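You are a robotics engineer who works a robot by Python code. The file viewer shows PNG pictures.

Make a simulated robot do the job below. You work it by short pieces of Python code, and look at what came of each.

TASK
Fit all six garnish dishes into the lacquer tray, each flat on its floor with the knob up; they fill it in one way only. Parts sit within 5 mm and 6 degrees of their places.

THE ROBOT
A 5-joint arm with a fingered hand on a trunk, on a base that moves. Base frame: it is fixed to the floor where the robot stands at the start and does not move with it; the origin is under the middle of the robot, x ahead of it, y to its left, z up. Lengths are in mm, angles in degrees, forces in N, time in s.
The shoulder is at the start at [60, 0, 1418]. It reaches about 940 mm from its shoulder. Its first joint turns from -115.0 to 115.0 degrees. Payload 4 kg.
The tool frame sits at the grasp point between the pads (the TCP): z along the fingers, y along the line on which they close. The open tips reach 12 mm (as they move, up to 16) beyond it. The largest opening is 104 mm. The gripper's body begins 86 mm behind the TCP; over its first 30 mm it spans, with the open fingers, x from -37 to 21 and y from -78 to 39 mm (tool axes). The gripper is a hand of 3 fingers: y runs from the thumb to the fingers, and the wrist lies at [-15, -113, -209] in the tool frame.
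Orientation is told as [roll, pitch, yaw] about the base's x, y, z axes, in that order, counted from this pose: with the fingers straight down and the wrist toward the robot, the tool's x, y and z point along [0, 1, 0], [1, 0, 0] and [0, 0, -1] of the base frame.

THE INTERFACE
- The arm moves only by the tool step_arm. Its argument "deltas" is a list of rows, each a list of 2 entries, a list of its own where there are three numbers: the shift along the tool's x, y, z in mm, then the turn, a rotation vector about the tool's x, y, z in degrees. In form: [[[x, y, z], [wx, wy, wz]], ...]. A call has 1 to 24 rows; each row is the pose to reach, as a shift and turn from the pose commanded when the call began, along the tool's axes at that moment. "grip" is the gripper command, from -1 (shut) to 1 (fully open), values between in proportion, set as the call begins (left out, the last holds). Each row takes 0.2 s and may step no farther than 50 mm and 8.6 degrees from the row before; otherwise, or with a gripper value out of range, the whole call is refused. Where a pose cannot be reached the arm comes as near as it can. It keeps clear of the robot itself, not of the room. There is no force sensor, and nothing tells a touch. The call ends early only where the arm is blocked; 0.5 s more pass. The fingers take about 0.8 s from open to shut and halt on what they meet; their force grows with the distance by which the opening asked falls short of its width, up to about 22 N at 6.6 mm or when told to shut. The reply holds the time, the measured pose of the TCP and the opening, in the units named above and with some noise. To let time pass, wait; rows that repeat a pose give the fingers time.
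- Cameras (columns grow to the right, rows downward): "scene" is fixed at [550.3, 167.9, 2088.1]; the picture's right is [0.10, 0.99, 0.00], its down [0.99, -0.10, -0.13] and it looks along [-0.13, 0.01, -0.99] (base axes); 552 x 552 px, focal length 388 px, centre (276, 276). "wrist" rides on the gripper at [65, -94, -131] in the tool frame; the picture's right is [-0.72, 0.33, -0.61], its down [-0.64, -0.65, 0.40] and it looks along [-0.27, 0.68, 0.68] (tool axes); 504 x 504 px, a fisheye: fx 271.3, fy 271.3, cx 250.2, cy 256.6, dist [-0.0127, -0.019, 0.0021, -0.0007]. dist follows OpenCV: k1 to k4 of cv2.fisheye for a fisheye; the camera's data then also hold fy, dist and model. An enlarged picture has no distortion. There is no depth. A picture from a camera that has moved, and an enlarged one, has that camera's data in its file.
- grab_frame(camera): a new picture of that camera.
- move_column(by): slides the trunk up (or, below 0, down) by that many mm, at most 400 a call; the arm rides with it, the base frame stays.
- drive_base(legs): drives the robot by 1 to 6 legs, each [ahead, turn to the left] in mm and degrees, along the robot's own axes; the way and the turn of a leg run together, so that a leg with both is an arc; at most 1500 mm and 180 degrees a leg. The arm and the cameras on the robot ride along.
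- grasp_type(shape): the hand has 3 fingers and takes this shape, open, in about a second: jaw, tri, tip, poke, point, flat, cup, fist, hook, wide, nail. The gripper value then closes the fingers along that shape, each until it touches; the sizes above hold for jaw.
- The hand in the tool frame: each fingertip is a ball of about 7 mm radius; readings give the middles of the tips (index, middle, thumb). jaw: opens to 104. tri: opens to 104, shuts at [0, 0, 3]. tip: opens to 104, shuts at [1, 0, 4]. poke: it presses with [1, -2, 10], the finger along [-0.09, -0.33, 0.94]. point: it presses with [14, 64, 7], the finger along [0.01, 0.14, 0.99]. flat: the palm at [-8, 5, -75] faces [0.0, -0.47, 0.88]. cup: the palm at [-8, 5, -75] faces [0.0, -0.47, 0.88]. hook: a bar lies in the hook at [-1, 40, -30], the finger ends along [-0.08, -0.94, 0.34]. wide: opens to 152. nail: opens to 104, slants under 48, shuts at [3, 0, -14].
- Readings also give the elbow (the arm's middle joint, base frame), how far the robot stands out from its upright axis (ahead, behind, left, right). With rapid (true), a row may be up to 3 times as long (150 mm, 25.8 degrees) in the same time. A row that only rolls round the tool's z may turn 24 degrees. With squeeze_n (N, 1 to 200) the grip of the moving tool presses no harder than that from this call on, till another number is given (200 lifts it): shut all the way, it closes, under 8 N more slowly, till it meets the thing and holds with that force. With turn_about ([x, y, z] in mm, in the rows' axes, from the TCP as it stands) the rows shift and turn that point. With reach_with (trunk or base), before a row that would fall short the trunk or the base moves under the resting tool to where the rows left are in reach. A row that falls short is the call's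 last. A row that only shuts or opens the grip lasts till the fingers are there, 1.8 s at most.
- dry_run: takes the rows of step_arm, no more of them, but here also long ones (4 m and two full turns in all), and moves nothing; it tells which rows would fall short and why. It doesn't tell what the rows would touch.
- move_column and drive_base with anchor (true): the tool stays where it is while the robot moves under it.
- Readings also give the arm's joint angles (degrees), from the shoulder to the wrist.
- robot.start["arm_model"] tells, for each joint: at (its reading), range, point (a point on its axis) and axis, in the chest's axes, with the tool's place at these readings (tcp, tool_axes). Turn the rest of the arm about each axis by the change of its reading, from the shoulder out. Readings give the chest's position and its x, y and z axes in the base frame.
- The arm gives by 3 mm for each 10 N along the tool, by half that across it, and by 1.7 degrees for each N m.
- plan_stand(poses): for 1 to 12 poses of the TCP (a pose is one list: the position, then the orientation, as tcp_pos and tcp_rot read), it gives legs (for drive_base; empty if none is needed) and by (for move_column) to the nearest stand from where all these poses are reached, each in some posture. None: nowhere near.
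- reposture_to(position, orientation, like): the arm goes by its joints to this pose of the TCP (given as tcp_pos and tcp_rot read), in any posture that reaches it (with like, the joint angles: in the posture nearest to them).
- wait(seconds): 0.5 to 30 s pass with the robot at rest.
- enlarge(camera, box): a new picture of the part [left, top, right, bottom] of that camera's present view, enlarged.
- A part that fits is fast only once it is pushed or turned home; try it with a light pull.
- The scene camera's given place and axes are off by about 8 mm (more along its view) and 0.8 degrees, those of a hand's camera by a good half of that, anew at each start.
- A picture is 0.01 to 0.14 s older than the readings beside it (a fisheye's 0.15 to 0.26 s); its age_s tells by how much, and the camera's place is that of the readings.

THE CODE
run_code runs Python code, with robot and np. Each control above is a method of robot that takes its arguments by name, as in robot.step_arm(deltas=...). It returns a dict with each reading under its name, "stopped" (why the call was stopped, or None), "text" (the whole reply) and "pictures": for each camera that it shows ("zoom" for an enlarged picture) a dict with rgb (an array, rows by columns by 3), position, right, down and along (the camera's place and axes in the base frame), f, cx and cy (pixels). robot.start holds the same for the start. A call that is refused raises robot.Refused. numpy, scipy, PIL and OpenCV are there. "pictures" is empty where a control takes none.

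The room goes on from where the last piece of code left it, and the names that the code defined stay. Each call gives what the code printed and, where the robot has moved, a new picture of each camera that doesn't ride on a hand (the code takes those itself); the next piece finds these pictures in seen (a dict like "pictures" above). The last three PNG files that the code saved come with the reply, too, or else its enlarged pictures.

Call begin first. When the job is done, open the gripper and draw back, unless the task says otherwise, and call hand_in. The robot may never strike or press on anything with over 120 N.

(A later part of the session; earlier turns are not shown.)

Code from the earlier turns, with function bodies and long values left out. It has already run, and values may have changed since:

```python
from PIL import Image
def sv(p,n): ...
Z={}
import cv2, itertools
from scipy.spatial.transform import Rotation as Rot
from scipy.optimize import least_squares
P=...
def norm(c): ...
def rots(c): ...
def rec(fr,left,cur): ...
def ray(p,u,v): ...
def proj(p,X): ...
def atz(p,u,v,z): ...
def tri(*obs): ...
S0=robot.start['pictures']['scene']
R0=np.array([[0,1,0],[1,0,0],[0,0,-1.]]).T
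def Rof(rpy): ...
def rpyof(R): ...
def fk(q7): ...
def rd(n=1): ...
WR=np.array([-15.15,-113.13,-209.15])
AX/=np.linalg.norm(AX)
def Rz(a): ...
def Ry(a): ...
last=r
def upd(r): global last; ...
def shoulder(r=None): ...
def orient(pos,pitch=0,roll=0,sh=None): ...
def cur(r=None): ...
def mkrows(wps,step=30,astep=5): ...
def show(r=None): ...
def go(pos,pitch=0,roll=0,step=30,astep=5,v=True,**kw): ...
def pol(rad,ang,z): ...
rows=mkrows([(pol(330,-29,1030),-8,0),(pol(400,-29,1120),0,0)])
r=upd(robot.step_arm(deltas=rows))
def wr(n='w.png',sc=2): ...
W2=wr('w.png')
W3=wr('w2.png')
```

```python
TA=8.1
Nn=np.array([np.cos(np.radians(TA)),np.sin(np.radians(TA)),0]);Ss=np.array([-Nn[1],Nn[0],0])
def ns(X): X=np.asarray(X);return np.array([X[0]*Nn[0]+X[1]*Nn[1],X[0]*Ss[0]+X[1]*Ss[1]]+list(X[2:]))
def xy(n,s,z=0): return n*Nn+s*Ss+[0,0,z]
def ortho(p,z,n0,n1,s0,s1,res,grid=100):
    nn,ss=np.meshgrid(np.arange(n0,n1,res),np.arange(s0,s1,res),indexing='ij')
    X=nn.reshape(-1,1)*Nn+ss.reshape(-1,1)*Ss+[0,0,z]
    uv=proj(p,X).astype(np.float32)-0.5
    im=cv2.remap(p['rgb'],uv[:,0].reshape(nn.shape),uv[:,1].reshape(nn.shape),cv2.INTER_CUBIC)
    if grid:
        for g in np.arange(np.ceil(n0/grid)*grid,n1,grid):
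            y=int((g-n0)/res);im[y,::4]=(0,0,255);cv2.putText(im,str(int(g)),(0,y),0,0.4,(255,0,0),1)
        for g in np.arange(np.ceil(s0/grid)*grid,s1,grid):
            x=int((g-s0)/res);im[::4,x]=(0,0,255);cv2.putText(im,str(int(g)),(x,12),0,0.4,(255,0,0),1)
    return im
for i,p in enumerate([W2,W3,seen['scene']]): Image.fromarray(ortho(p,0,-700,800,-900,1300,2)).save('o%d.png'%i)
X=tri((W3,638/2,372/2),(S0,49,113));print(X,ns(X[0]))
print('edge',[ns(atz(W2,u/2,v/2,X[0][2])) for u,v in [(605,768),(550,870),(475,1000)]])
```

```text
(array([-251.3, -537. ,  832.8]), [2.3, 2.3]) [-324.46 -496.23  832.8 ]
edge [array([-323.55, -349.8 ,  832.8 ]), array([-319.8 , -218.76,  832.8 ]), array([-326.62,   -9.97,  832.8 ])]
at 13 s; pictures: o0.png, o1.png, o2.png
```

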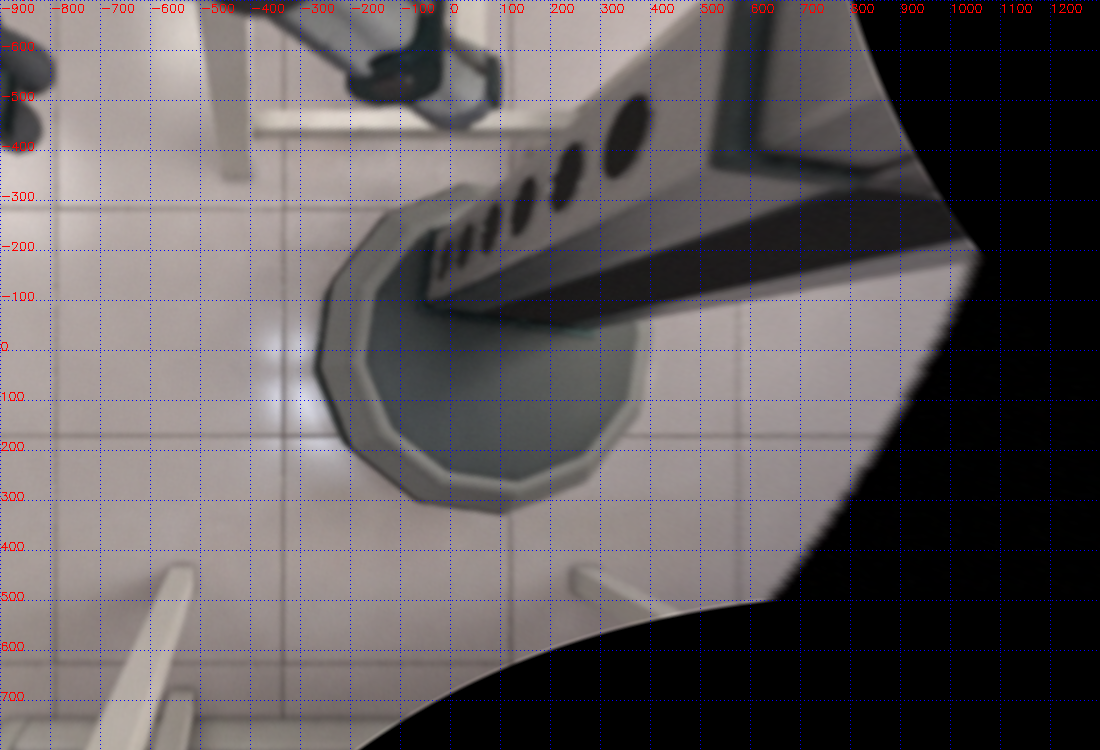

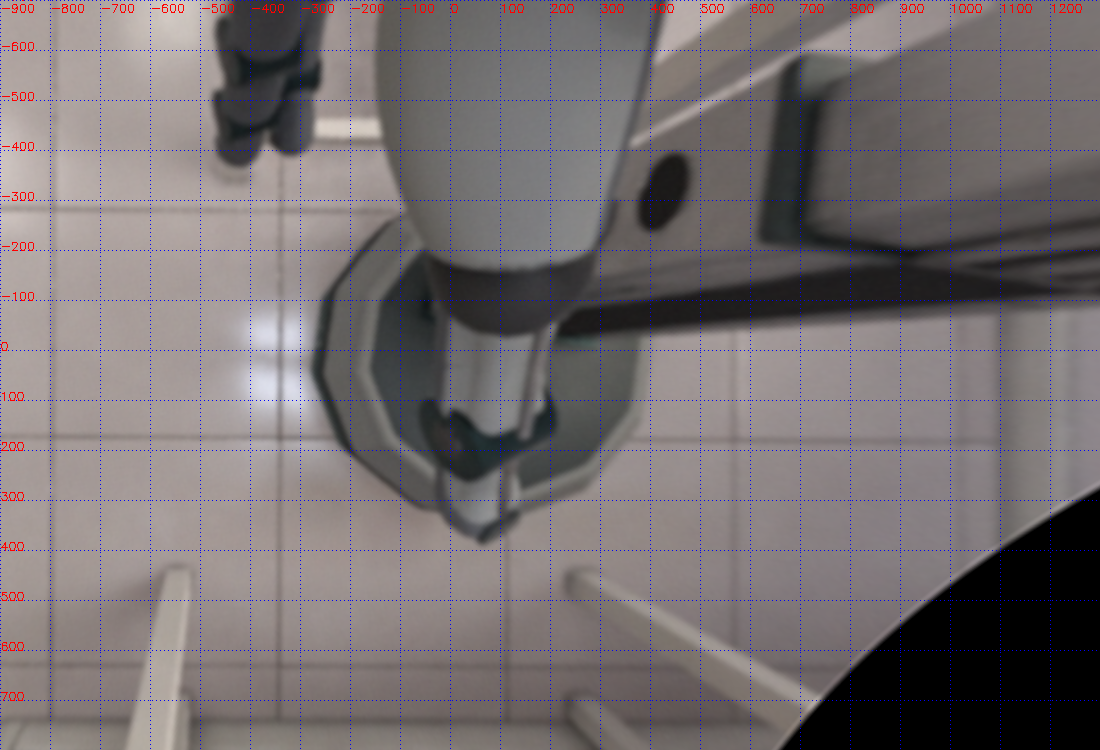

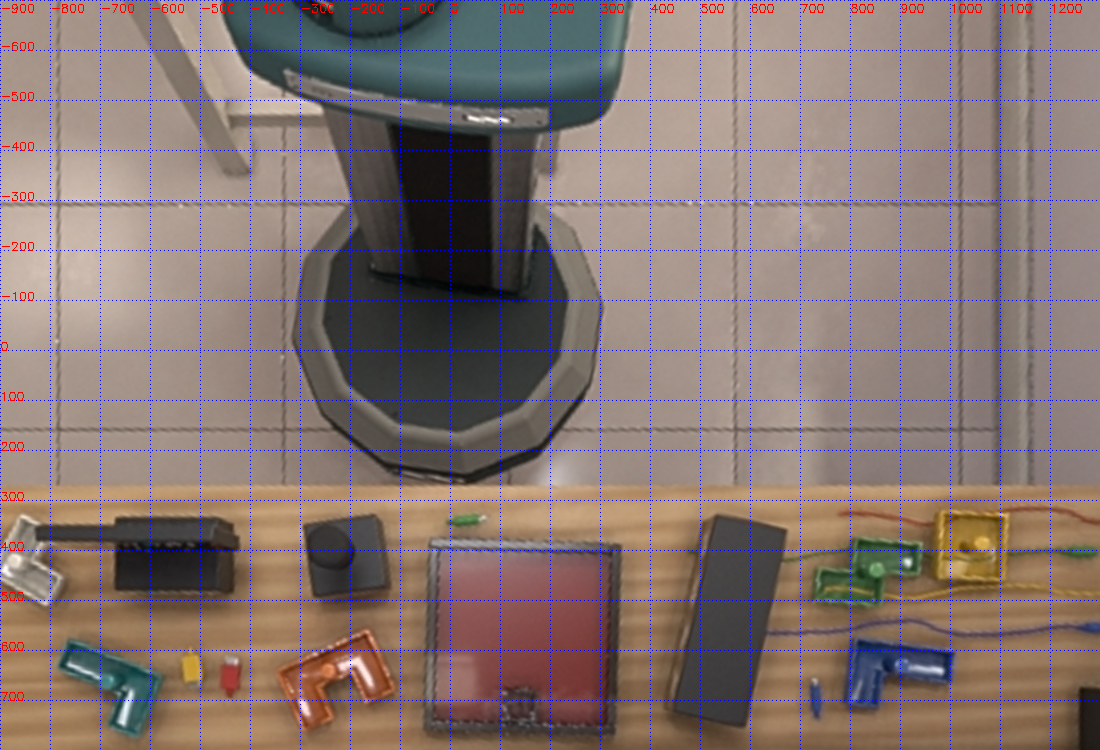

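```python
go(pol(420,-80,1150));go(pol(430,-45,1150),v=False);go(pol(430,-10,1150),v=False);go(pol(480,20,1120))
W4=wr('w.png')
go(pol(560,42,1100))
W5=wr('w2.png')
```

```text
tcp [132.6, -415.9, 1150.6] [0.1, -0.2, -82.2] w 103.8 q [82.0, 28.6, 0.0, 139.1, 0.0, -24.9, 0.4] chest [0.0, -0.8, 1418.9] hd 0.0 t 17.6
tcp [513.7, 161.0, 1117.9] [-0.2, 0.1, 18.1] w 103.8 q [-17.8, 38.3, 0.0, 126.7, 0.0, -21.8, -0.4] chest [0.0, -0.4, 1418.9] hd 0.0 t 25.6
tcp [474.9, 375.5, 1100.5] [0.0, 0.2, 40.6] w 103.8 q [-40.5, 47.1, 0.0, 109.9, 0.0, -14.0, 0.0] chest [0.1, -1.1, 1418.9] hd 0.0 t 27.8
at 28 s; pictures: scene, w.png, w2.png
```

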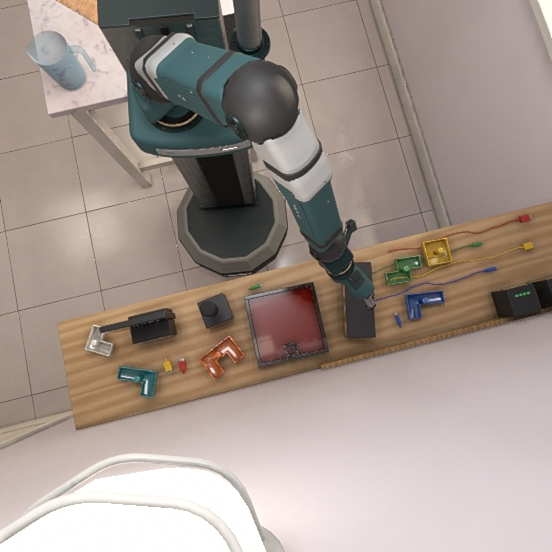

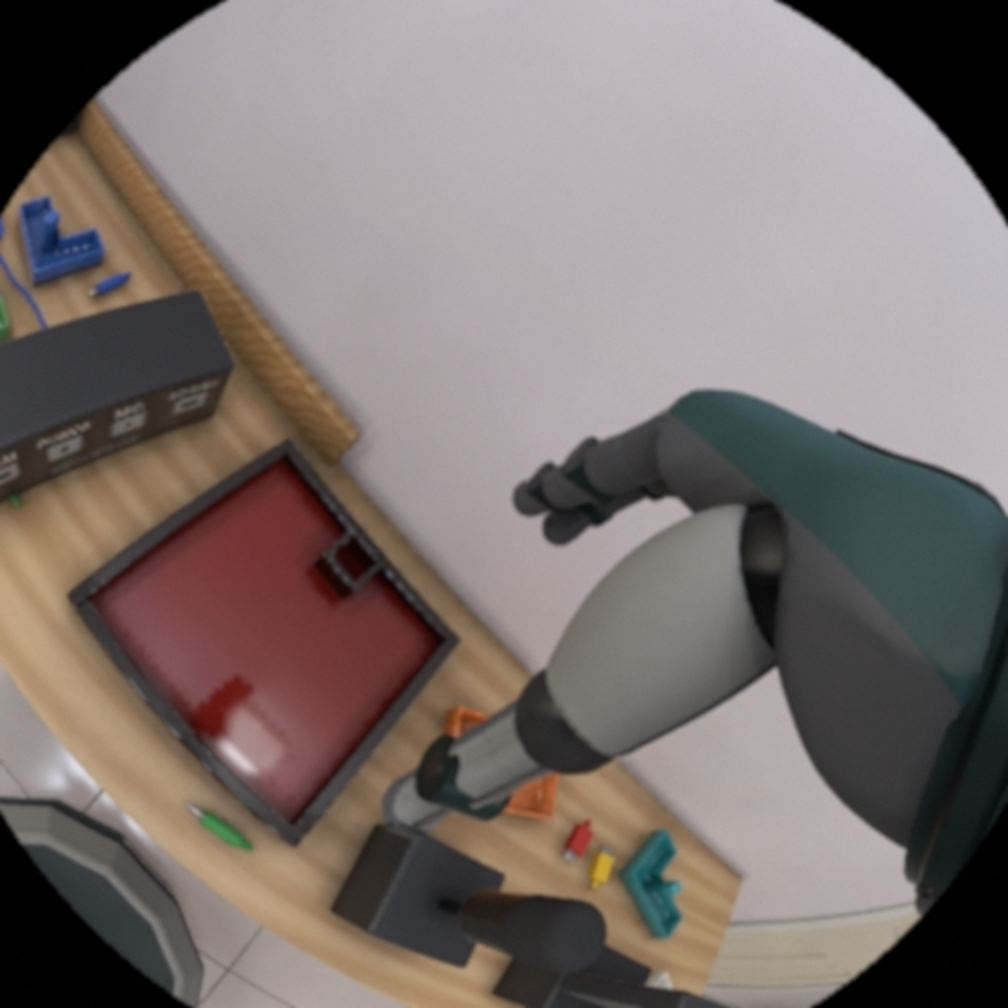

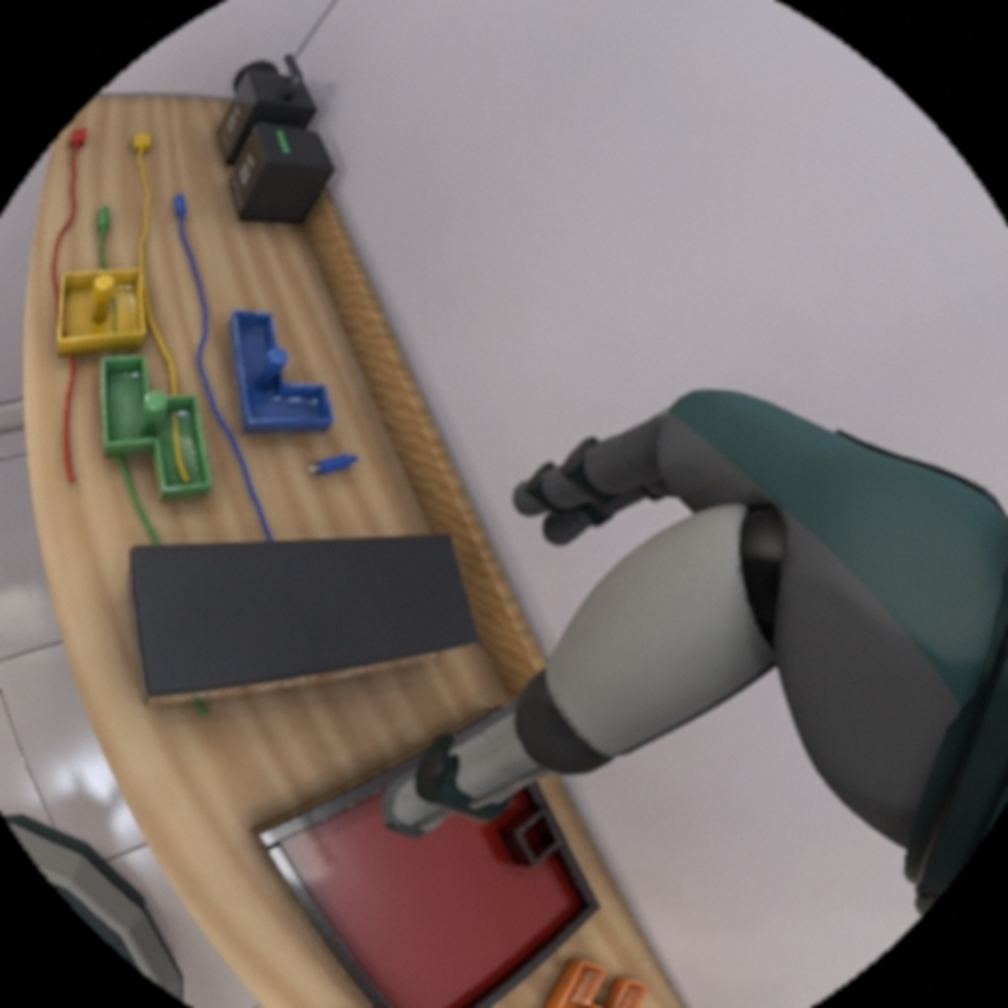

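```python
print('box',tri((W5,133/2,548/2),(S0,370,262)),tri((W5,449/2,537/2),(S0,375,337)))
def camnow(cam):
    return robot.grab_frame(camera=cam)['pictures'][cam]
def aim(cam,pts,name=None,margin=4,sc=1,p=None):
    p=p or camnow(cam);uv=proj(p,np.array(pts));N=p['rgb'].shape[0]
    c=(uv.min(0)+uv.max(0))/2;h=max((uv.max(0)-uv.min(0)).max()/2+margin,N/12)
    h=min(h,N/2);c=np.clip(c,h,N-h)
    b=[int(round(c[0]-h)),int(round(c[1]-h))];b+=[min(N,b[0]+int(2*h)),min(N,b[1]+int(2*h))]
    z=robot.enlarge(camera=cam,box=b)['pictures']['zoom'];z['cam']=cam;z['st']=dict(tcp_pos=last['tcp_pos'],tcp_rot=last['tcp_rot'])
    if name: Image.fromarray(z['rgb']).resize((int(N*sc),int(N*sc)),Image.BICUBIC).save(name)
    return z
def cube(c,r,z0=855,z1=915): return [[c[0]+a*r,c[1]+b*r,z] for a in(-1,1) for b in (-1,1) for z in (z0,z1)]
go(xy(470,470,1010))
ZA=aim('wrist',cube(xy(465,641),45),'a.png',sc=2)
ZB=aim('wrist',cube(xy(603,550),60),'b.png',sc=2)
W6=wr('w.png')
```

```text
box (array([388.1, 471.1, 933.4]), [1.7, 1.7]) (array([612.5, 456.6, 927. ]), [0.4, 0.4])
tcp [400.9, 533.1, 1009.3] [-0.1, -0.1, 56.0] w 103.8 q [-56.1, 66.4, 0.0, 87.0, 0.0, -10.6, 0.1] chest [0.1, -0.6, 1418.9] hd 0.0 t 30.2
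at 30 s; pictures: scene, a.png, b.png, w.png
```

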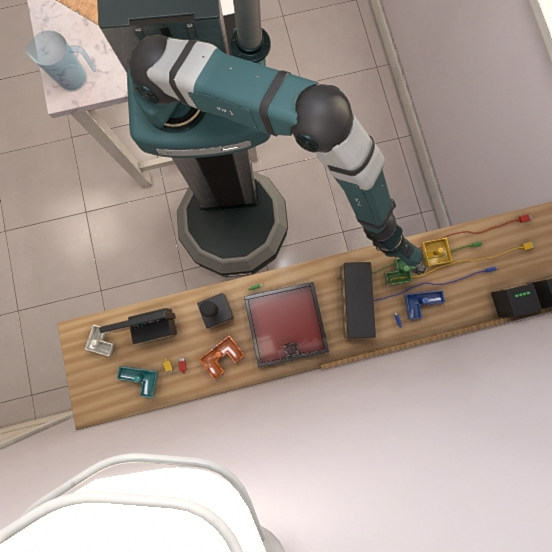

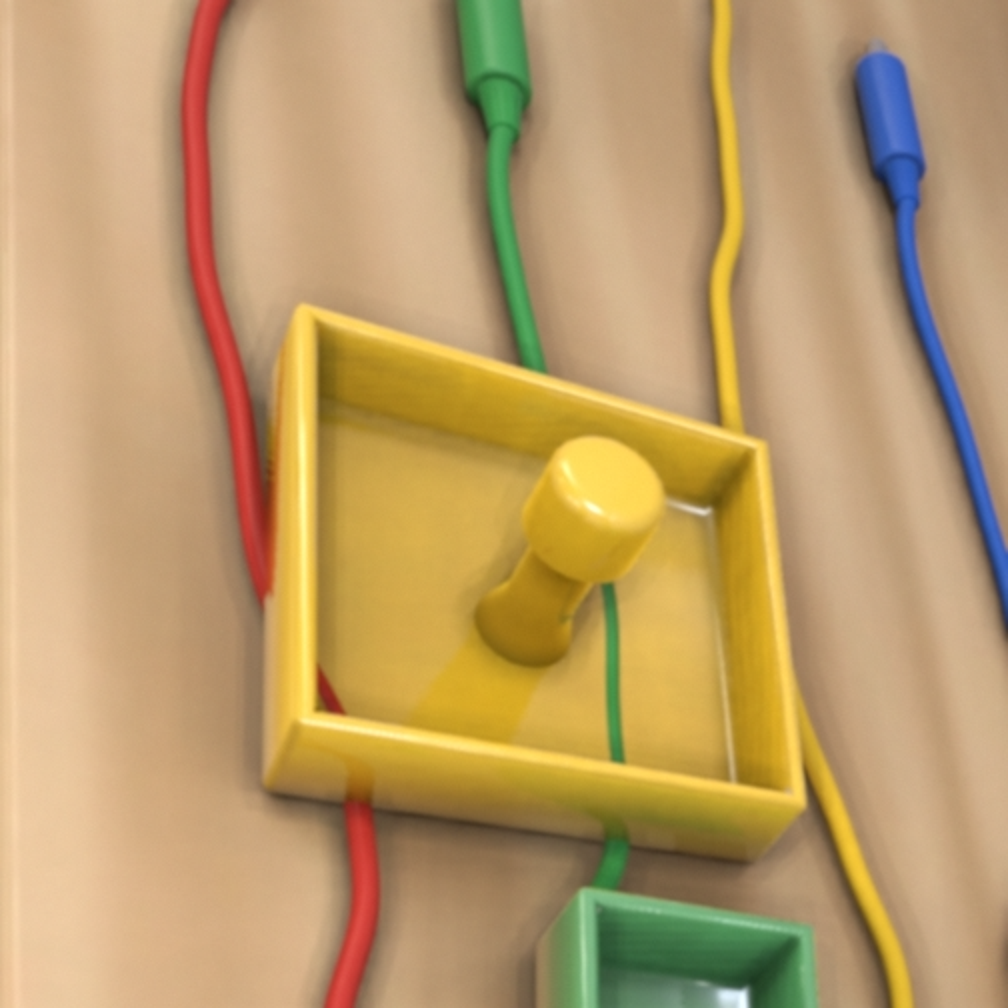

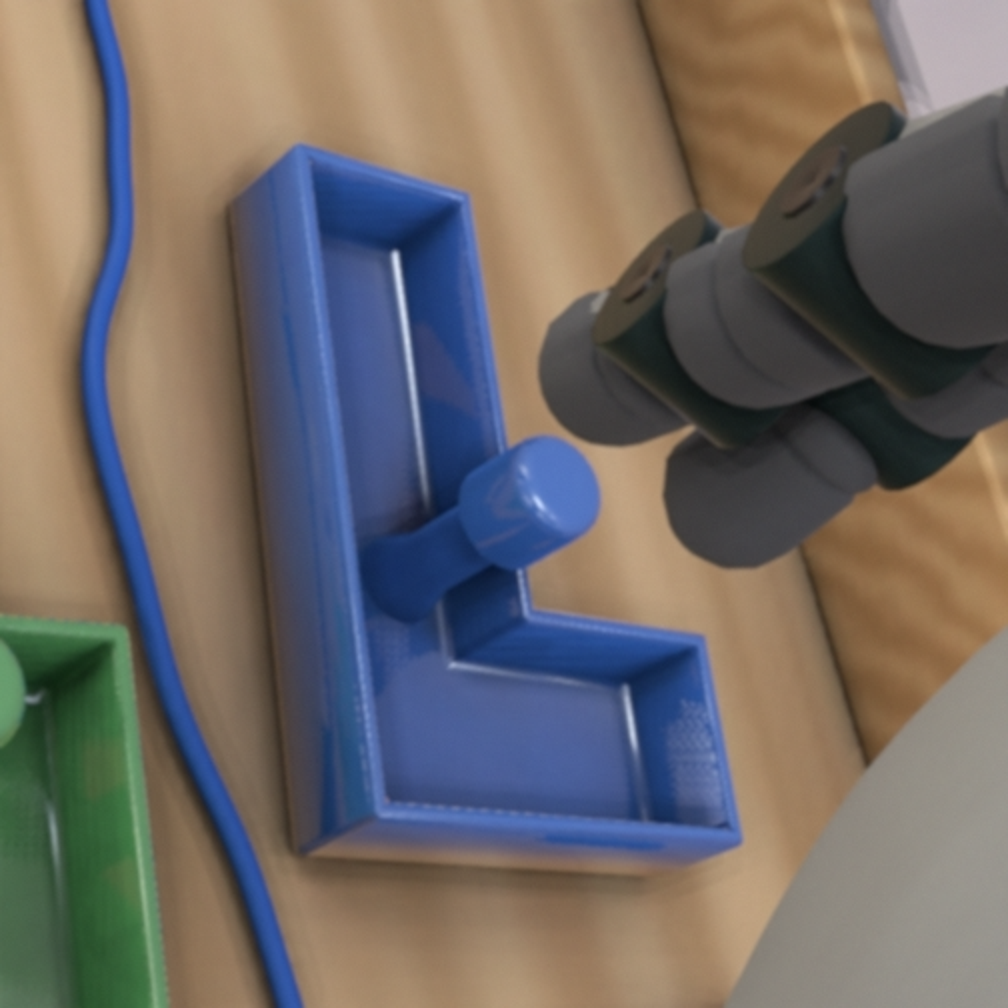

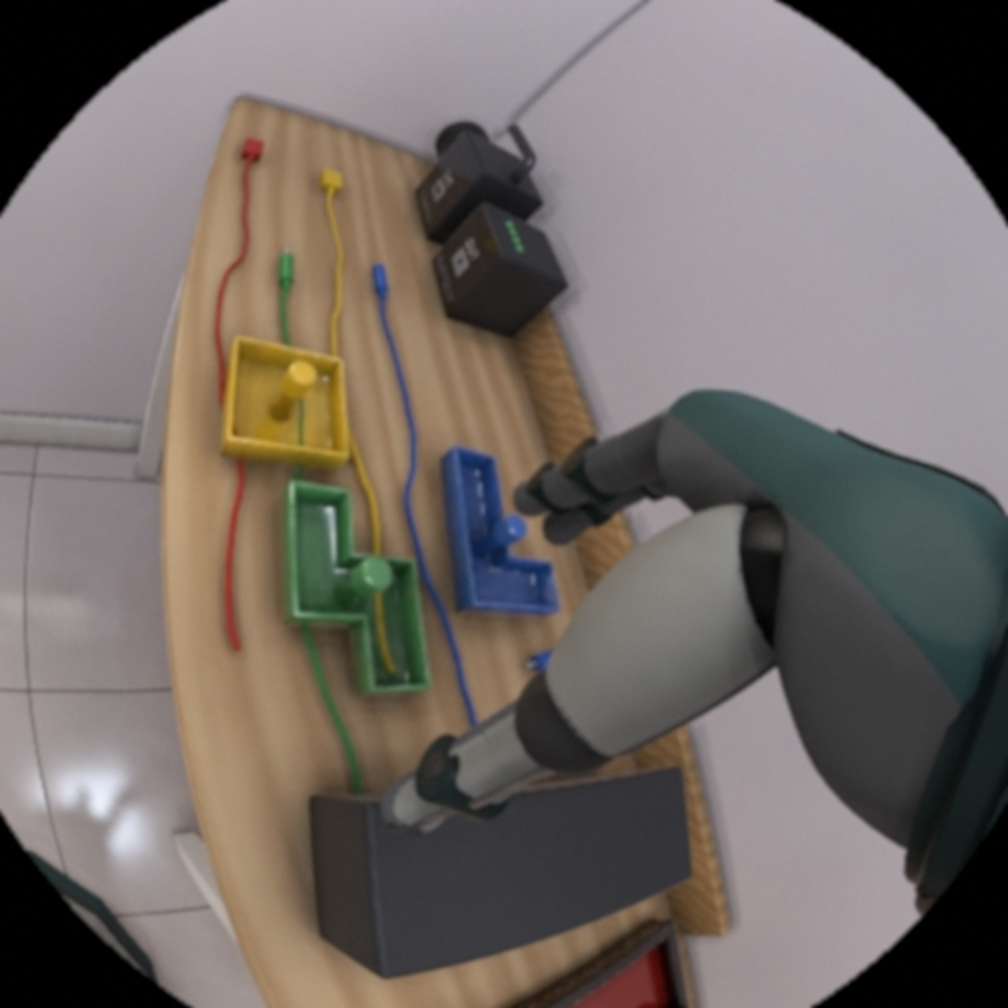

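```python
pp=[((303,302),(848,86)),((767,439),(913,345)),((807,808),(655,396)),((299,722),(588,133)),((606,475),(780,224)),((752,860),(632,404))]
Q=[tri((ZA,a[0]/2,a[1]/2),(Z['RR'],b[0]/2,b[1]/2)) for a,b in pp]
for q in Q:print(q)
print([np.linalg.norm(Q[i][0]-Q[(i+1)%4][0]) for i in range(4)])
CY=xy(465,641);CG=xy(495,520);CB=xy(603,550)
V=[ZA,ZB]
def views(cs):
    robot.wait(seconds=0.5);upd(robot.wait(seconds=0.5));p=camnow('wrist')
    return [aim('wrist',cube(c,r),p=p) for c,r in cs]
cs=[(CY,45),(CG,58),(CB,60)]
V+=views(cs[1:2])
go(xy(480,500,990),roll=-35);V+=views(cs)
go(xy(450,520,1000),roll=35);V+=views(cs)
go(xy(400,450,980),pitch=-20);V+=views(cs)
go(xy(500,520,1020),pitch=12,roll=-70);V+=views(cs)
go(xy(470,470,1020))
def sheet(ims,name,cols=4,sz=300):
    ims=[cv2.resize(i,(sz,sz),interpolation=cv2.INTER_AREA if i.shape[0]>sz else cv2.INTER_CUBIC) for i in ims]
    while len(ims)%cols: ims.append(np.zeros_like(ims[0]))
    Image.fromarray(np.vstack([np.hstack(ims[i:i+cols]) for i in range(0,len(ims),cols)])).save(name)
sheet([v['rgb'] for v in V],'a.png')
```

```text
(array([327.1, 737.8, 881.7]), [2.3, 2.3])
(array([403.9, 745.7, 879.9]), [2.3, 2.3])
(array([411.7, 670.7, 876.2]), [1.1, 1.1])
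(array([333.4, 662.9, 877.4]), [1.6, 1.6])
(array([368.2, 703.4, 902.8]), [2.9, 2.9])
(array([411. , 672.5, 853.7]), [0.7, 0.7])
[np.float64(77.22622611522588), np.float64(75.49523163750145), np.float64(78.69669624577644), np.float64(75.28738274106756)]
tcp [403.8, 562.2, 991.7] [-20.3, 4.8, 86.5] w 103.8 q [-59.2, 72.0, 0.0, 77.6, 0.0, -6.8, -34.9] chest [0.0, -0.4, 1418.9] hd 0.0 t 33.3
tcp [372.7, 577.5, 1000.5] [20.2, 5.0, 31.4] w 103.8 q [-58.8, 70.2, 0.0, 82.2, 0.0, -9.5, 34.8] chest [0.1, -0.4, 1418.9] hd 0.0 t 37.8
tcp [330.9, 501.3, 979.5] [0.2, -19.6, 60.1] w 103.8 q [-60.1, 71.4, 0.0, 105.2, 0.0, -53.2, 0.1] chest [-0.1, -0.5, 1418.9] hd 0.0 t 41.0
tcp [422.8, 586.1, 1021.5] [-26.3, 25.4, 116.8] w 103.8 q [-60.6, 74.2, 0.0, 61.7, 0.0, 18.9, -70.1] chest [0.0, -0.5, 1418.9] hd 0.0 t 45.8
tcp [398.1, 530.7, 1020.8] [0.2, -0.1, 55.8] w 103.8 q [-56.1, 64.5, 0.0, 89.0, 0.0, -10.6, 0.3] chest [0.1, -0.6, 1418.9] hd 0.0 t 50.3
at 50 s; pictures: scene, a.png
```

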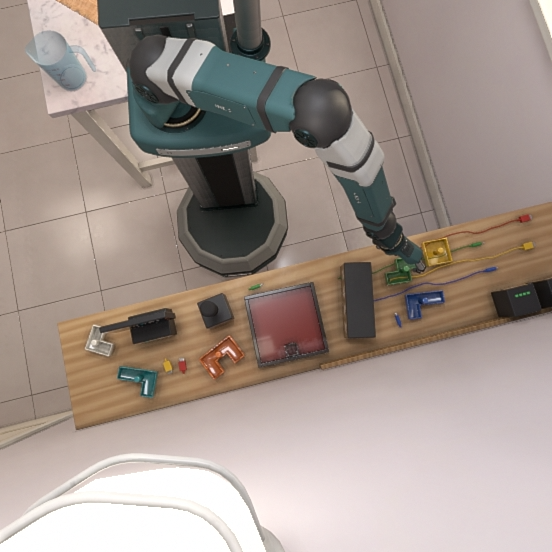

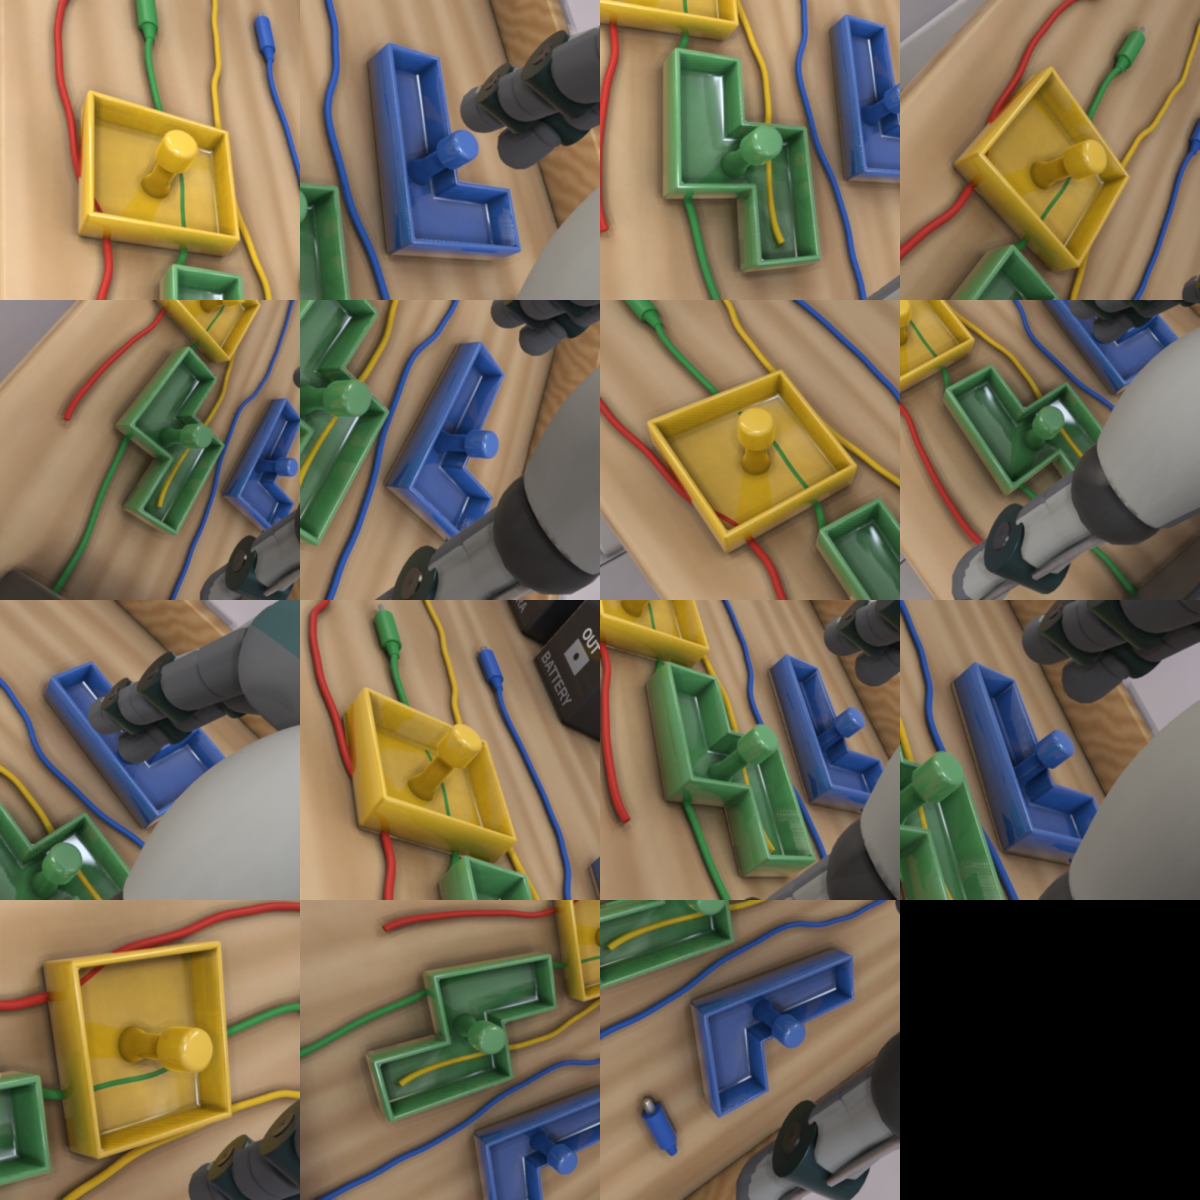

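```python
from scipy.ndimage import map_coordinates, gaussian_filter1d
OUT=dict(white=[(0,0),(0,2),(2,2),(2,1),(1,1),(1,0)],teal=[(0,0),(0,1),(2,1),(2,2),(3,2),(3,0)],blue=[(0,0),(0,2),(1,2),(1,1),(3,1),(3,0)],
 green=[(1,0),(1,1),(0,1),(0,2),(2,2),(2,1),(3,1),(3,0)],yellow=[(0,0),(0,2),(2,2),(2,0)],orange=[(0,0),(0,2),(1,2),(1,1),(2,1),(2,2),(3,2),(3,0)])
CEN={n:np.mean(P[n],0)+0.5 for n in P}
D=dict(c=40.,g=2.,h=22.,kh=50.,kr=9.,zt=855.)
KN={n:np.zeros(2) for n in P}
def outline(n,D,extra=0):
    q=(np.array(OUT[n],float)-CEN[n])*[1,-1]*D['c']   # ccw, origin at the centroid
    e=np.roll(q,-1,0)-q;e/=np.linalg.norm(e,axis=1)[:,None];ni=np.c_[-e[:,1],e[:,0]]
    return q+(D['g']+extra)*(ni+np.roll(ni,1,0))
def verts(n,D):
    q=outline(n,D);return np.r_[np.c_[q,np.zeros(len(q))],np.c_[q,np.full(len(q),D['h'])]]
def edges(n):
    m=len(OUT[n]);return [(i,(i+1)%m) for i in range(m)]+[(m+i,m+(i+1)%m) for i in range(m)]+[(i,m+i) for i in range(m)]
def Tpose(x,y,th,z,rx=0,ry=0):
    T=np.eye(4);T[:3,:3]=Rot.from_rotvec(np.radians([rx,ry,0])).as_matrix()@Rz(th);T[:3,3]=[x,y,z];return T
def app(T,X): return np.asarray(X)@T[:3,:3].T+T[:3,3]
CAL=dict(wrist=np.zeros(6),scene=np.zeros(6))
def camof(p): return p.get('cam') or ('scene' if p['position'][2]>2000 else 'wrist')
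def cc(p,cal=None):
    k=(cal or CAL)[camof(p)];A=np.c_[p['right'],p['down'],p['along']];u,_,vt=np.linalg.svd(A);A=u@vt
    B=A@Rot.from_rotvec(np.radians(k[:3])).as_matrix();q=dict(p);q.update(position=p['position']+A@k[3:],right=B[:,0],down=B[:,1],along=B[:,2]);return q
def knobpts(n,D,z,r,m=24):
    a=np.linspace(0,2*np.pi,m,endpoint=False);return np.c_[KN[n][0]+r*np.cos(a),KN[n][1]+r*np.sin(a),np.full(m,z)]
def silmask(p,n,T,D,S=2):
    N=p['rgb'].shape[0];M=np.zeros((N*S,N*S),np.uint8);uv=proj(p,app(T,verts(n,D)));m=len(OUT[n])
    f=lambda a:cv2.fillPoly(M,[np.round((a*S-0.5)*16).astype(np.int32)],1,shift=4)
    f(uv[:m]);f(uv[m:])
    for i in range(m):j=(i+1)%m;f(uv[[i,j,m+j,m+i]])
    k=proj(p,app(T,np.r_[knobpts(n,D,D['kh'],D['kr']+1.5),knobpts(n,D,D['kh']-16,D['kr']+1.5),knobpts(n,D,3,7)]))
    f(cv2.convexHull(k.astype(np.float32))[:,0]);return M
HUE=dict(yellow=(46,9,.5),green=(122,30,.22),blue=(222,18,.3),teal=(180,18,.3),orange=(20,8,.58))
def dishness(rgb,n):
    h=cv2.cvtColor(rgb.astype(np.float32)/255,cv2.COLOR_RGB2HSV)
    if n=='white': return np.clip((0.26-h[...,1])/0.08,0,1)*np.clip((h[...,2]-0.45)/0.15,0,1)
    h0,w,s0=HUE[n];dh=np.abs((h[...,0]-h0+180)%360-180)
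    return np.clip((1.5*w-dh)/(0.7*w),0,1)*np.clip((h[...,1]-s0*0.8)/(s0*0.3),0,1)*np.clip((h[...,2]-0.14)/0.08,0,1)
def labof(p):
    if 'lab' not in p: p['lab']=cv2.GaussianBlur(cv2.cvtColor(p['rgb'].astype(np.float32)/255,cv2.COLOR_RGB2Lab),(0,0),0.7)
    return p['lab']
def samp(im,uv): return cv2.remap(im.astype(np.float32),(uv[...,0]-0.5).astype(np.float32),(uv[...,1]-0.5).astype(np.float32),cv2.INTER_LINEAR,borderMode=cv2.BORDER_REPLICATE)
def detect(p0,n,T,D,wmm,sp=3):
    p=cc(p0);M=silmask(p,n,T,D);Vv=app(T,verts(n,D));N=p['rgb'].shape[0];lab=labof(p0)
    if 'd'+n not in p0:p0['d'+n]=dishness(p0['rgb'],n)
    ds=p0['d'+n];out=[];sc=p['f']/((T[:3,3]-p['position'])@p['along']);w=max(3,wmm*sc)
    o=np.arange(-w-3,w+3.01,0.5)
    for i,j in edges(n):
        L=np.linalg.norm(Vv[i]-Vv[j]);a,b=proj(p,Vv[[i,j]]);l=np.linalg.norm(b-a)
        if l<10:continue
        tg=(b-a)/l;nr=np.array([tg[1],-tg[0]])
        for t in np.arange(2.5,L-2.4,sp)/L:
            u=proj(p,Vv[i]+t*(Vv[j]-Vv[i]))[0]
            if u.min()<6 or u.max()>N-6:continue
            m1,m2=[M[int(x[1]*2),int(x[0]*2)] for x in (u+1.5*nr,u-1.5*nr)]
            if m1==m2:continue
            nn=nr if m2 else -nr
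            x=u+4*nn
            if M[int(x[1]*2),int(x[0]*2)]:continue
            G=u+o[:,None,None]*nn+np.array([-2,-1,0,1,2])[None,:,None]*tg
            pr=samp(lab,G).mean(1);d=samp(ds,G).mean(1);g=np.linalg.norm(np.gradient(pr,axis=0)*[0.7,1,1],axis=1)
            best=None
            for k in range(6,len(o)-6):
                if g[k]>=g[k-1] and g[k]>g[k+1] and g[k]>1.0:
                    s=(d[k-6:k-2].mean()-d[k+3:k+7].mean())
                    if s>0.35:
                        s=s*g[k]*np.exp(-0.5*(o[k]/w)**2)
                        if best is None or s>best[0]:best=(s,k)
            if best:
                k=best[1];dl=0.5*(g[k-1]-g[k+1])/(g[k-1]-2*g[k]+g[k+1]-1e-9)
                out.append([i,j,t,*(u+(o[k]+0.5*dl)*nn),*nn,sc])
    return np.array(out).reshape(-1,8)
def resid(p,Vv,E):
    i=E[:,0].astype(int);j=E[:,1].astype(int);X=Vv[i]+E[:,2:3]*(Vv[j]-Vv[i])
    return ((proj(p,X)-E[:,3:5])*E[:,5:7]).sum(1)/E[:,7]
def draw(p0,items,S=2,E=None):
    p=cc(p0);N=p['rgb'].shape[0];im=cv2.resize(p['rgb'],(N*S,N*S),interpolation=cv2.INTER_CUBIC)
    ln=lambda a,b,c:cv2.line(im,tuple(np.round((a*S-.5)*16).astype(int).tolist()),tuple(np.round((b*S-.5)*16).astype(int).tolist()),c,1,cv2.LINE_AA,4)
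    for n,T in items:
        if n=='tray':
            uv=proj(p,app(T,tverts(TD)))
            for i,j in TE: ln(uv[i],uv[j],(0,255,255))
            continue
        uv=proj(p,app(T,verts(n,D)))
        for i,j in edges(n): ln(uv[i],uv[j],(255,0,255))
        k=proj(p,app(T,knobpts(n,D,D['kh'],D['kr'])))
        for i in range(24): ln(k[i],k[(i+1)%24],(255,0,255))
    if E is not None:
        for e in E: cv2.circle(im,(int(e[3]*S),int(e[4]*S)),2,(255,255,255),-1)
    return im
names=['yellow','blue','green']+['yellow','green','blue']*4
OBS=list(zip(V,names))+[(Z['RR'],n) for n in('yellow','green','blue')]
PO=dict(yellow=[369,704,94.5],green=[416,588,92.2],blue=[517,632,90.4])
sheet([draw(p,[(n,Tpose(*PO[n],855))],1) for p,n in OBS[:15]]+[draw(Z['RR'],[(n,Tpose(*PO[n],855)) for n in PO],1)],'a.png')
```

```text
at 50 s; pictures: a.png
```

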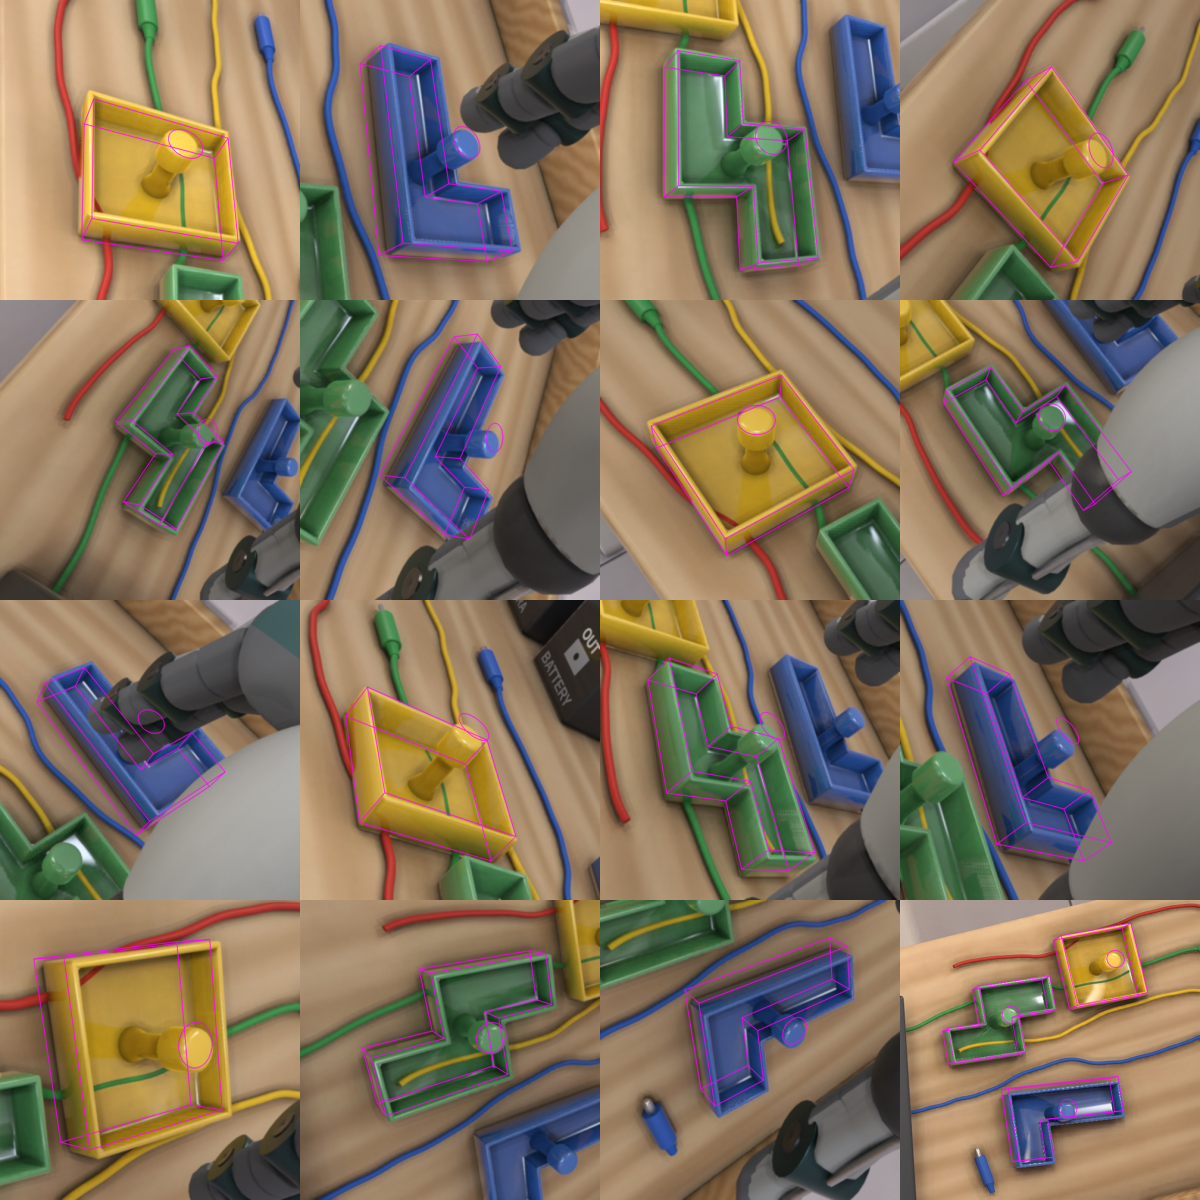

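```python
def bundle(OBS,ws):
    global CAL,D,PO
    ns_=list(PO);dk=['c','g','h','zt']
    def unpack(x):
        cal=dict(wrist=x[:6],scene=x[6:12]);d=dict(D);d.update(zip(dk,x[12:16]));po={n:x[16+3*i:19+3*i] for i,n in enumerate(ns_)};return cal,d,po
    for w in ws:
        Es=[detect(p,n,Tpose(*PO[n],D['zt']),D,w) for p,n in OBS]
        def f(x):
            cal,d,po=unpack(x);rs=[resid(cc(p,cal),app(Tpose(*po[n],d['zt']),verts(n,d)),E) for (p,n),E in zip(OBS,Es) if len(E)]
            return np.concatenate(rs+[x[:3]/0.5*.5,x[3:6]/5*.5,x[6:9]/0.8*.5,x[9:12]/8*.5])
        x0=np.r_[CAL['wrist'],CAL['scene'],[D[k] for k in dk],np.concatenate([PO[n] for n in ns_])]
        s=least_squares(f,x0,loss='soft_l1',f_scale=0.3);CAL,D,PO=unpack(s.x)
        print(w,len(s.fun),'med',np.median(np.abs(s.fun)).round(2),CAL,{k:round(float(v),2) for k,v in D.items()})
    print(PO);return Es
Es=bundle(OBS,[5,3,2,1.5])
sheet([draw(p,[(n,Tpose(*PO[n],D['zt']))],2,E) for (p,n),E in list(zip(OBS,Es))[:12:3]],'a.png',2,600)
print([ (len(E),resid(cc(p),app(Tpose(*PO[n],D['zt']),verts(n,D)),E).std().round(2)) for (p,n),E in zip(OBS,Es)])
```

```text
5 1388 med 0.55 {'wrist': array([-0.8 ,  0.01, -0.21, -3.93, -5.1 , 17.96]), 'scene': array([  0.3 ,   1.45,  -0.16, -18.26,  13.45,  33.93])} {'c': 39.74, 'g': 1.87, 'h': 19.49, 'kh': 50.0, 'kr': 9.0, 'zt': 849.31}
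3 1575 med 0.49 {'wrist': array([-0.63,  0.1 , -0.11, -4.59, -4.12, 20.15]), 'scene': array([  0.43,   1.98,  -0.12, -25.39,  15.56,  47.69])} {'c': 39.44, 'g': 1.47, 'h': 16.8, 'kh': 50.0, 'kr': 9.0, 'zt': 851.55}
2 1488 med 0.39 {'wrist': array([-0.45,  0.1 ,  0.01, -4.35, -3.07, 18.94]), 'scene': array([  0.38,   2.09,  -0.05, -28.62,  13.61,  45.97])} {'c': 39.5, 'g': 1.38, 'h': 15.69, 'kh': 50.0, 'kr': 9.0, 'zt': 853.13}
1.5 1347 med 0.28 {'wrist': array([-0.17,  0.06, -0.11, -4.26, -1.51, 20.72]), 'scene': array([  0.45,   2.23,  -0.22, -27.55,  15.62,  56.6 ])} {'c': 39.15, 'g': 1.26, 'h': 13.91, 'kh': 50.0, 'kr': 9.0, 'zt': 855.87}
{'yellow': array([375.65, 709.83,  94.99]), 'green': array([421.65, 595.43,  92.3 ]), 'blue': array([525.2 , 638.76,  90.14])}
[(65, np.float64(0.61)), (66, np.float64(0.24)), (89, np.float64(0.41)), (49, np.float64(0.69)), (62, np.float64(0.6)), (42, np.float64(0.55)), (83, np.float64(0.31)), (71, np.float64(0.41)), (60, np.float64(0.56)), (50, np.float64(0.38)), (53, np.float64(0.27)), (53, np.float64(0.49)), (63, np.float64(0.3)), (93, np.float64(0.57)), (67, np.float64(0.39)), (94, np.float64(0.29)), (120, np.float64(0.42)), (155, np.float64(0.37))]
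at 50 s; pictures: a.png
```

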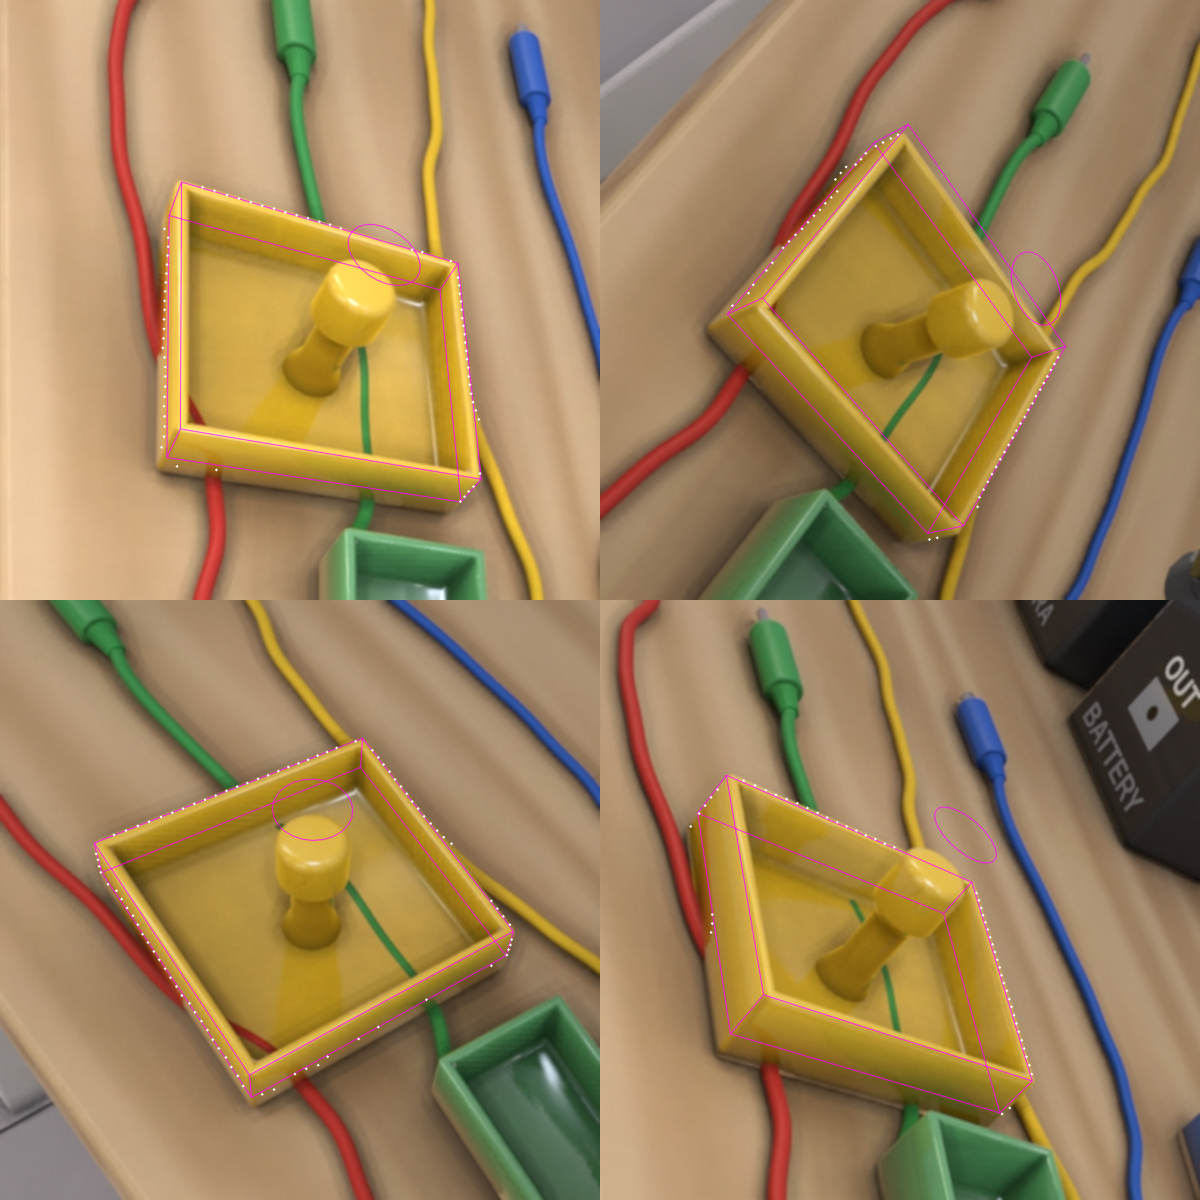

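```python
CAL=dict(wrist=np.zeros(6),scene=np.zeros(6));D=dict(c=40.,g=2.,h=22.,kh=48.,kr=9.,zt=855.,t=2.6)
PO=dict(yellow=[369,704,94.8],green=[416,588,92.2],blue=[520,632,90.2])
def verts(n,D):
    q=outline(n,D);qi=outline(n,D,D['t']);m=len(q);return np.r_[np.c_[q,np.zeros(m)],np.c_[q,np.full(m,D['h'])],np.c_[qi,np.full(m,D['h'])]]
def silmask(p,n,T,D,S=2):
    N=p['rgb'].shape[0];M=np.zeros((N*S,N*S),np.uint8);uv=proj(p,app(T,verts(n,D)));m=len(OUT[n])
    f=lambda a:cv2.fillPoly(M,[np.round((a*S-0.5)*16).astype(np.int32)],1,shift=4)
    f(uv[:m]);f(uv[m:2*m])
    for i in range(m):j=(i+1)%m;f(uv[[i,j,m+j,m+i]])
    M0=M.copy();M=np.zeros_like(M)
    k=proj(p,app(T,np.r_[knobpts(n,D,D['kh']+2,D['kr']+3),knobpts(n,D,D['kh']-16,D['kr']+3),knobpts(n,D,20,8)]))
    f(cv2.convexHull(k.astype(np.float32))[:,0]);return M0,M
def detect(p0,n,T,D,wmm,sp=2.5,inner=True):
    p=cc(p0);M,K=silmask(p,n,T,D);Vv=app(T,verts(n,D));N=p['rgb'].shape[0];lab=labof(p0);m=len(OUT[n])
    if 'd'+n not in p0:p0['d'+n]=dishness(p0['rgb'],n)
    ds=p0['d'+n];out=[];sc=p['f']/((T[:3,3]-p['position'])@p['along'])
    for kind,b0 in ((0,m),(1,2*m))[:1+inner]:
      w=max(2,(wmm if kind==0 else min(wmm,1.5))*sc);o=np.arange(-w-3,w+3.01,0.5)
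      for e in range(m):
        i,j=b0+e,b0+(e+1)%m
        L=np.linalg.norm(Vv[i]-Vv[j]);a,b=proj(p,Vv[[i,j]]);l=np.linalg.norm(b-a)
        if l<10:continue
        t3=(Vv[j]-Vv[i])/L;o3=np.cross(t3,T[:3,2])*(1 if kind==0 else -1)   # away from the rim
        vd=(Vv[i]+Vv[j])/2-p['position'];vd/=np.linalg.norm(vd)
        if vd@o3<-0.02:continue
        tg=(b-a)/l;nn=np.array([tg[1],-tg[0]])
        if (proj(p,Vv[i]+o3)[0]-a)@nn<0:nn=-nn
        for t in np.arange(3,L-2.9,sp)/L:
            u=proj(p,Vv[i]+t*(Vv[j]-Vv[i]))[0]
            if u.min()<6 or u.max()>N-6:continue
            x=u+3*nn
            if K[int(u[1]*2),int(u[0]*2)] or (kind==0 and M[int(x[1]*2),int(x[0]*2)]):continue
            G=u+o[:,None,None]*nn+np.array([-2,-1,0,1,2])[None,:,None]*tg
            pr=samp(lab,G).mean(1);d=samp(ds,G).mean(1);gr=np.gradient(pr,axis=0)
            g=np.linalg.norm(gr*[0.7,1,1],axis=1) if kind==0 else -gr[:,0]
            best=None
            for k in range(6,len(o)-6):
                if g[k]>=g[k-1] and g[k]>g[k+1] and g[k]>(1.0 if kind==0 else 0.7):
                    s=(d[k-6:k-2].mean()-d[k+3:k+7].mean()) if kind==0 else min(d[k-6:k-2].mean(),d[k+3:k+7].mean())
                    if s>0.35:
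                        s=s*g[k]*np.exp(-0.5*(o[k]/w)**2)
                        if best is None or s>best[0]:best=(s,k)
            if best:
                k=best[1];dl=0.5*(g[k-1]-g[k+1])/(g[k-1]-2*g[k]+g[k+1]-1e-9)
                out.append([i,j,t,*(u+(o[k]+0.5*dl)*nn),*nn,sc])
    return np.array(out).reshape(-1,8)
# per-view fits give start values; then the joint fit
def fit1(p,n,po,z,ws=(5,3,1.5,1)):
    po=np.array(po,float);p_=cc(p);po0=po.copy()
    for w in ws:
        E=detect(p,n,Tpose(*po,z),D,w,inner=w<=1.5)
        s=least_squares(lambda x:np.r_[resid(p_,app(Tpose(*x,z),verts(n,D)),E),(x-po0)*0.02],po,loss='soft_l1',f_scale=0.3);po=s.x
    return po,E,np.median(np.abs(s.fun))
F1=[fit1(p,n,PO[n],855) for p,n in OBS]
for (p,n),f in zip(OBS,F1):print(n,f[0],len(f[1]),f[2].round(2))
sheet([draw(p,[(n,Tpose(*f[0],855))],2,f[1]) for (p,n),f in list(zip(OBS,F1))[:4]],'a.png',2,600)
```

```text
yellow [369.56 709.5   95.04] 47 0.06
blue [524.45 634.98  89.88] 59 0.18
green [417.26 589.8   92.63] 62 0.08
yellow [371.2  704.81  95.03] 44 0.03
green [418.48 587.12  92.61] 58 0.07
blue [523.2  630.84  89.59] 86 0.17
yellow [371.45 708.06  95.08] 47 0.06
green [418.59 589.87  92.51] 58 0.14
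blue [526.48 635.04  90.26] 36 0.04
yellow [367.55 702.87  94.91] 72 0.33
green [414.24 585.08  92.71] 84 0.27
blue [519.79 628.26  89.86] 107 0.28
yellow [373.37 710.62  94.63] 39 0.09
green [420.18 592.17  92.54] 60 0.08
blue [520.08 636.35  88.85] 24 0.13
yellow [368.86 703.79  95.15] 62 0.05
green [415.68 588.25  92.38] 79 0.12
blue [521.95 632.55  90.83] 101 0.32
at 50 s; pictures: a.png
```

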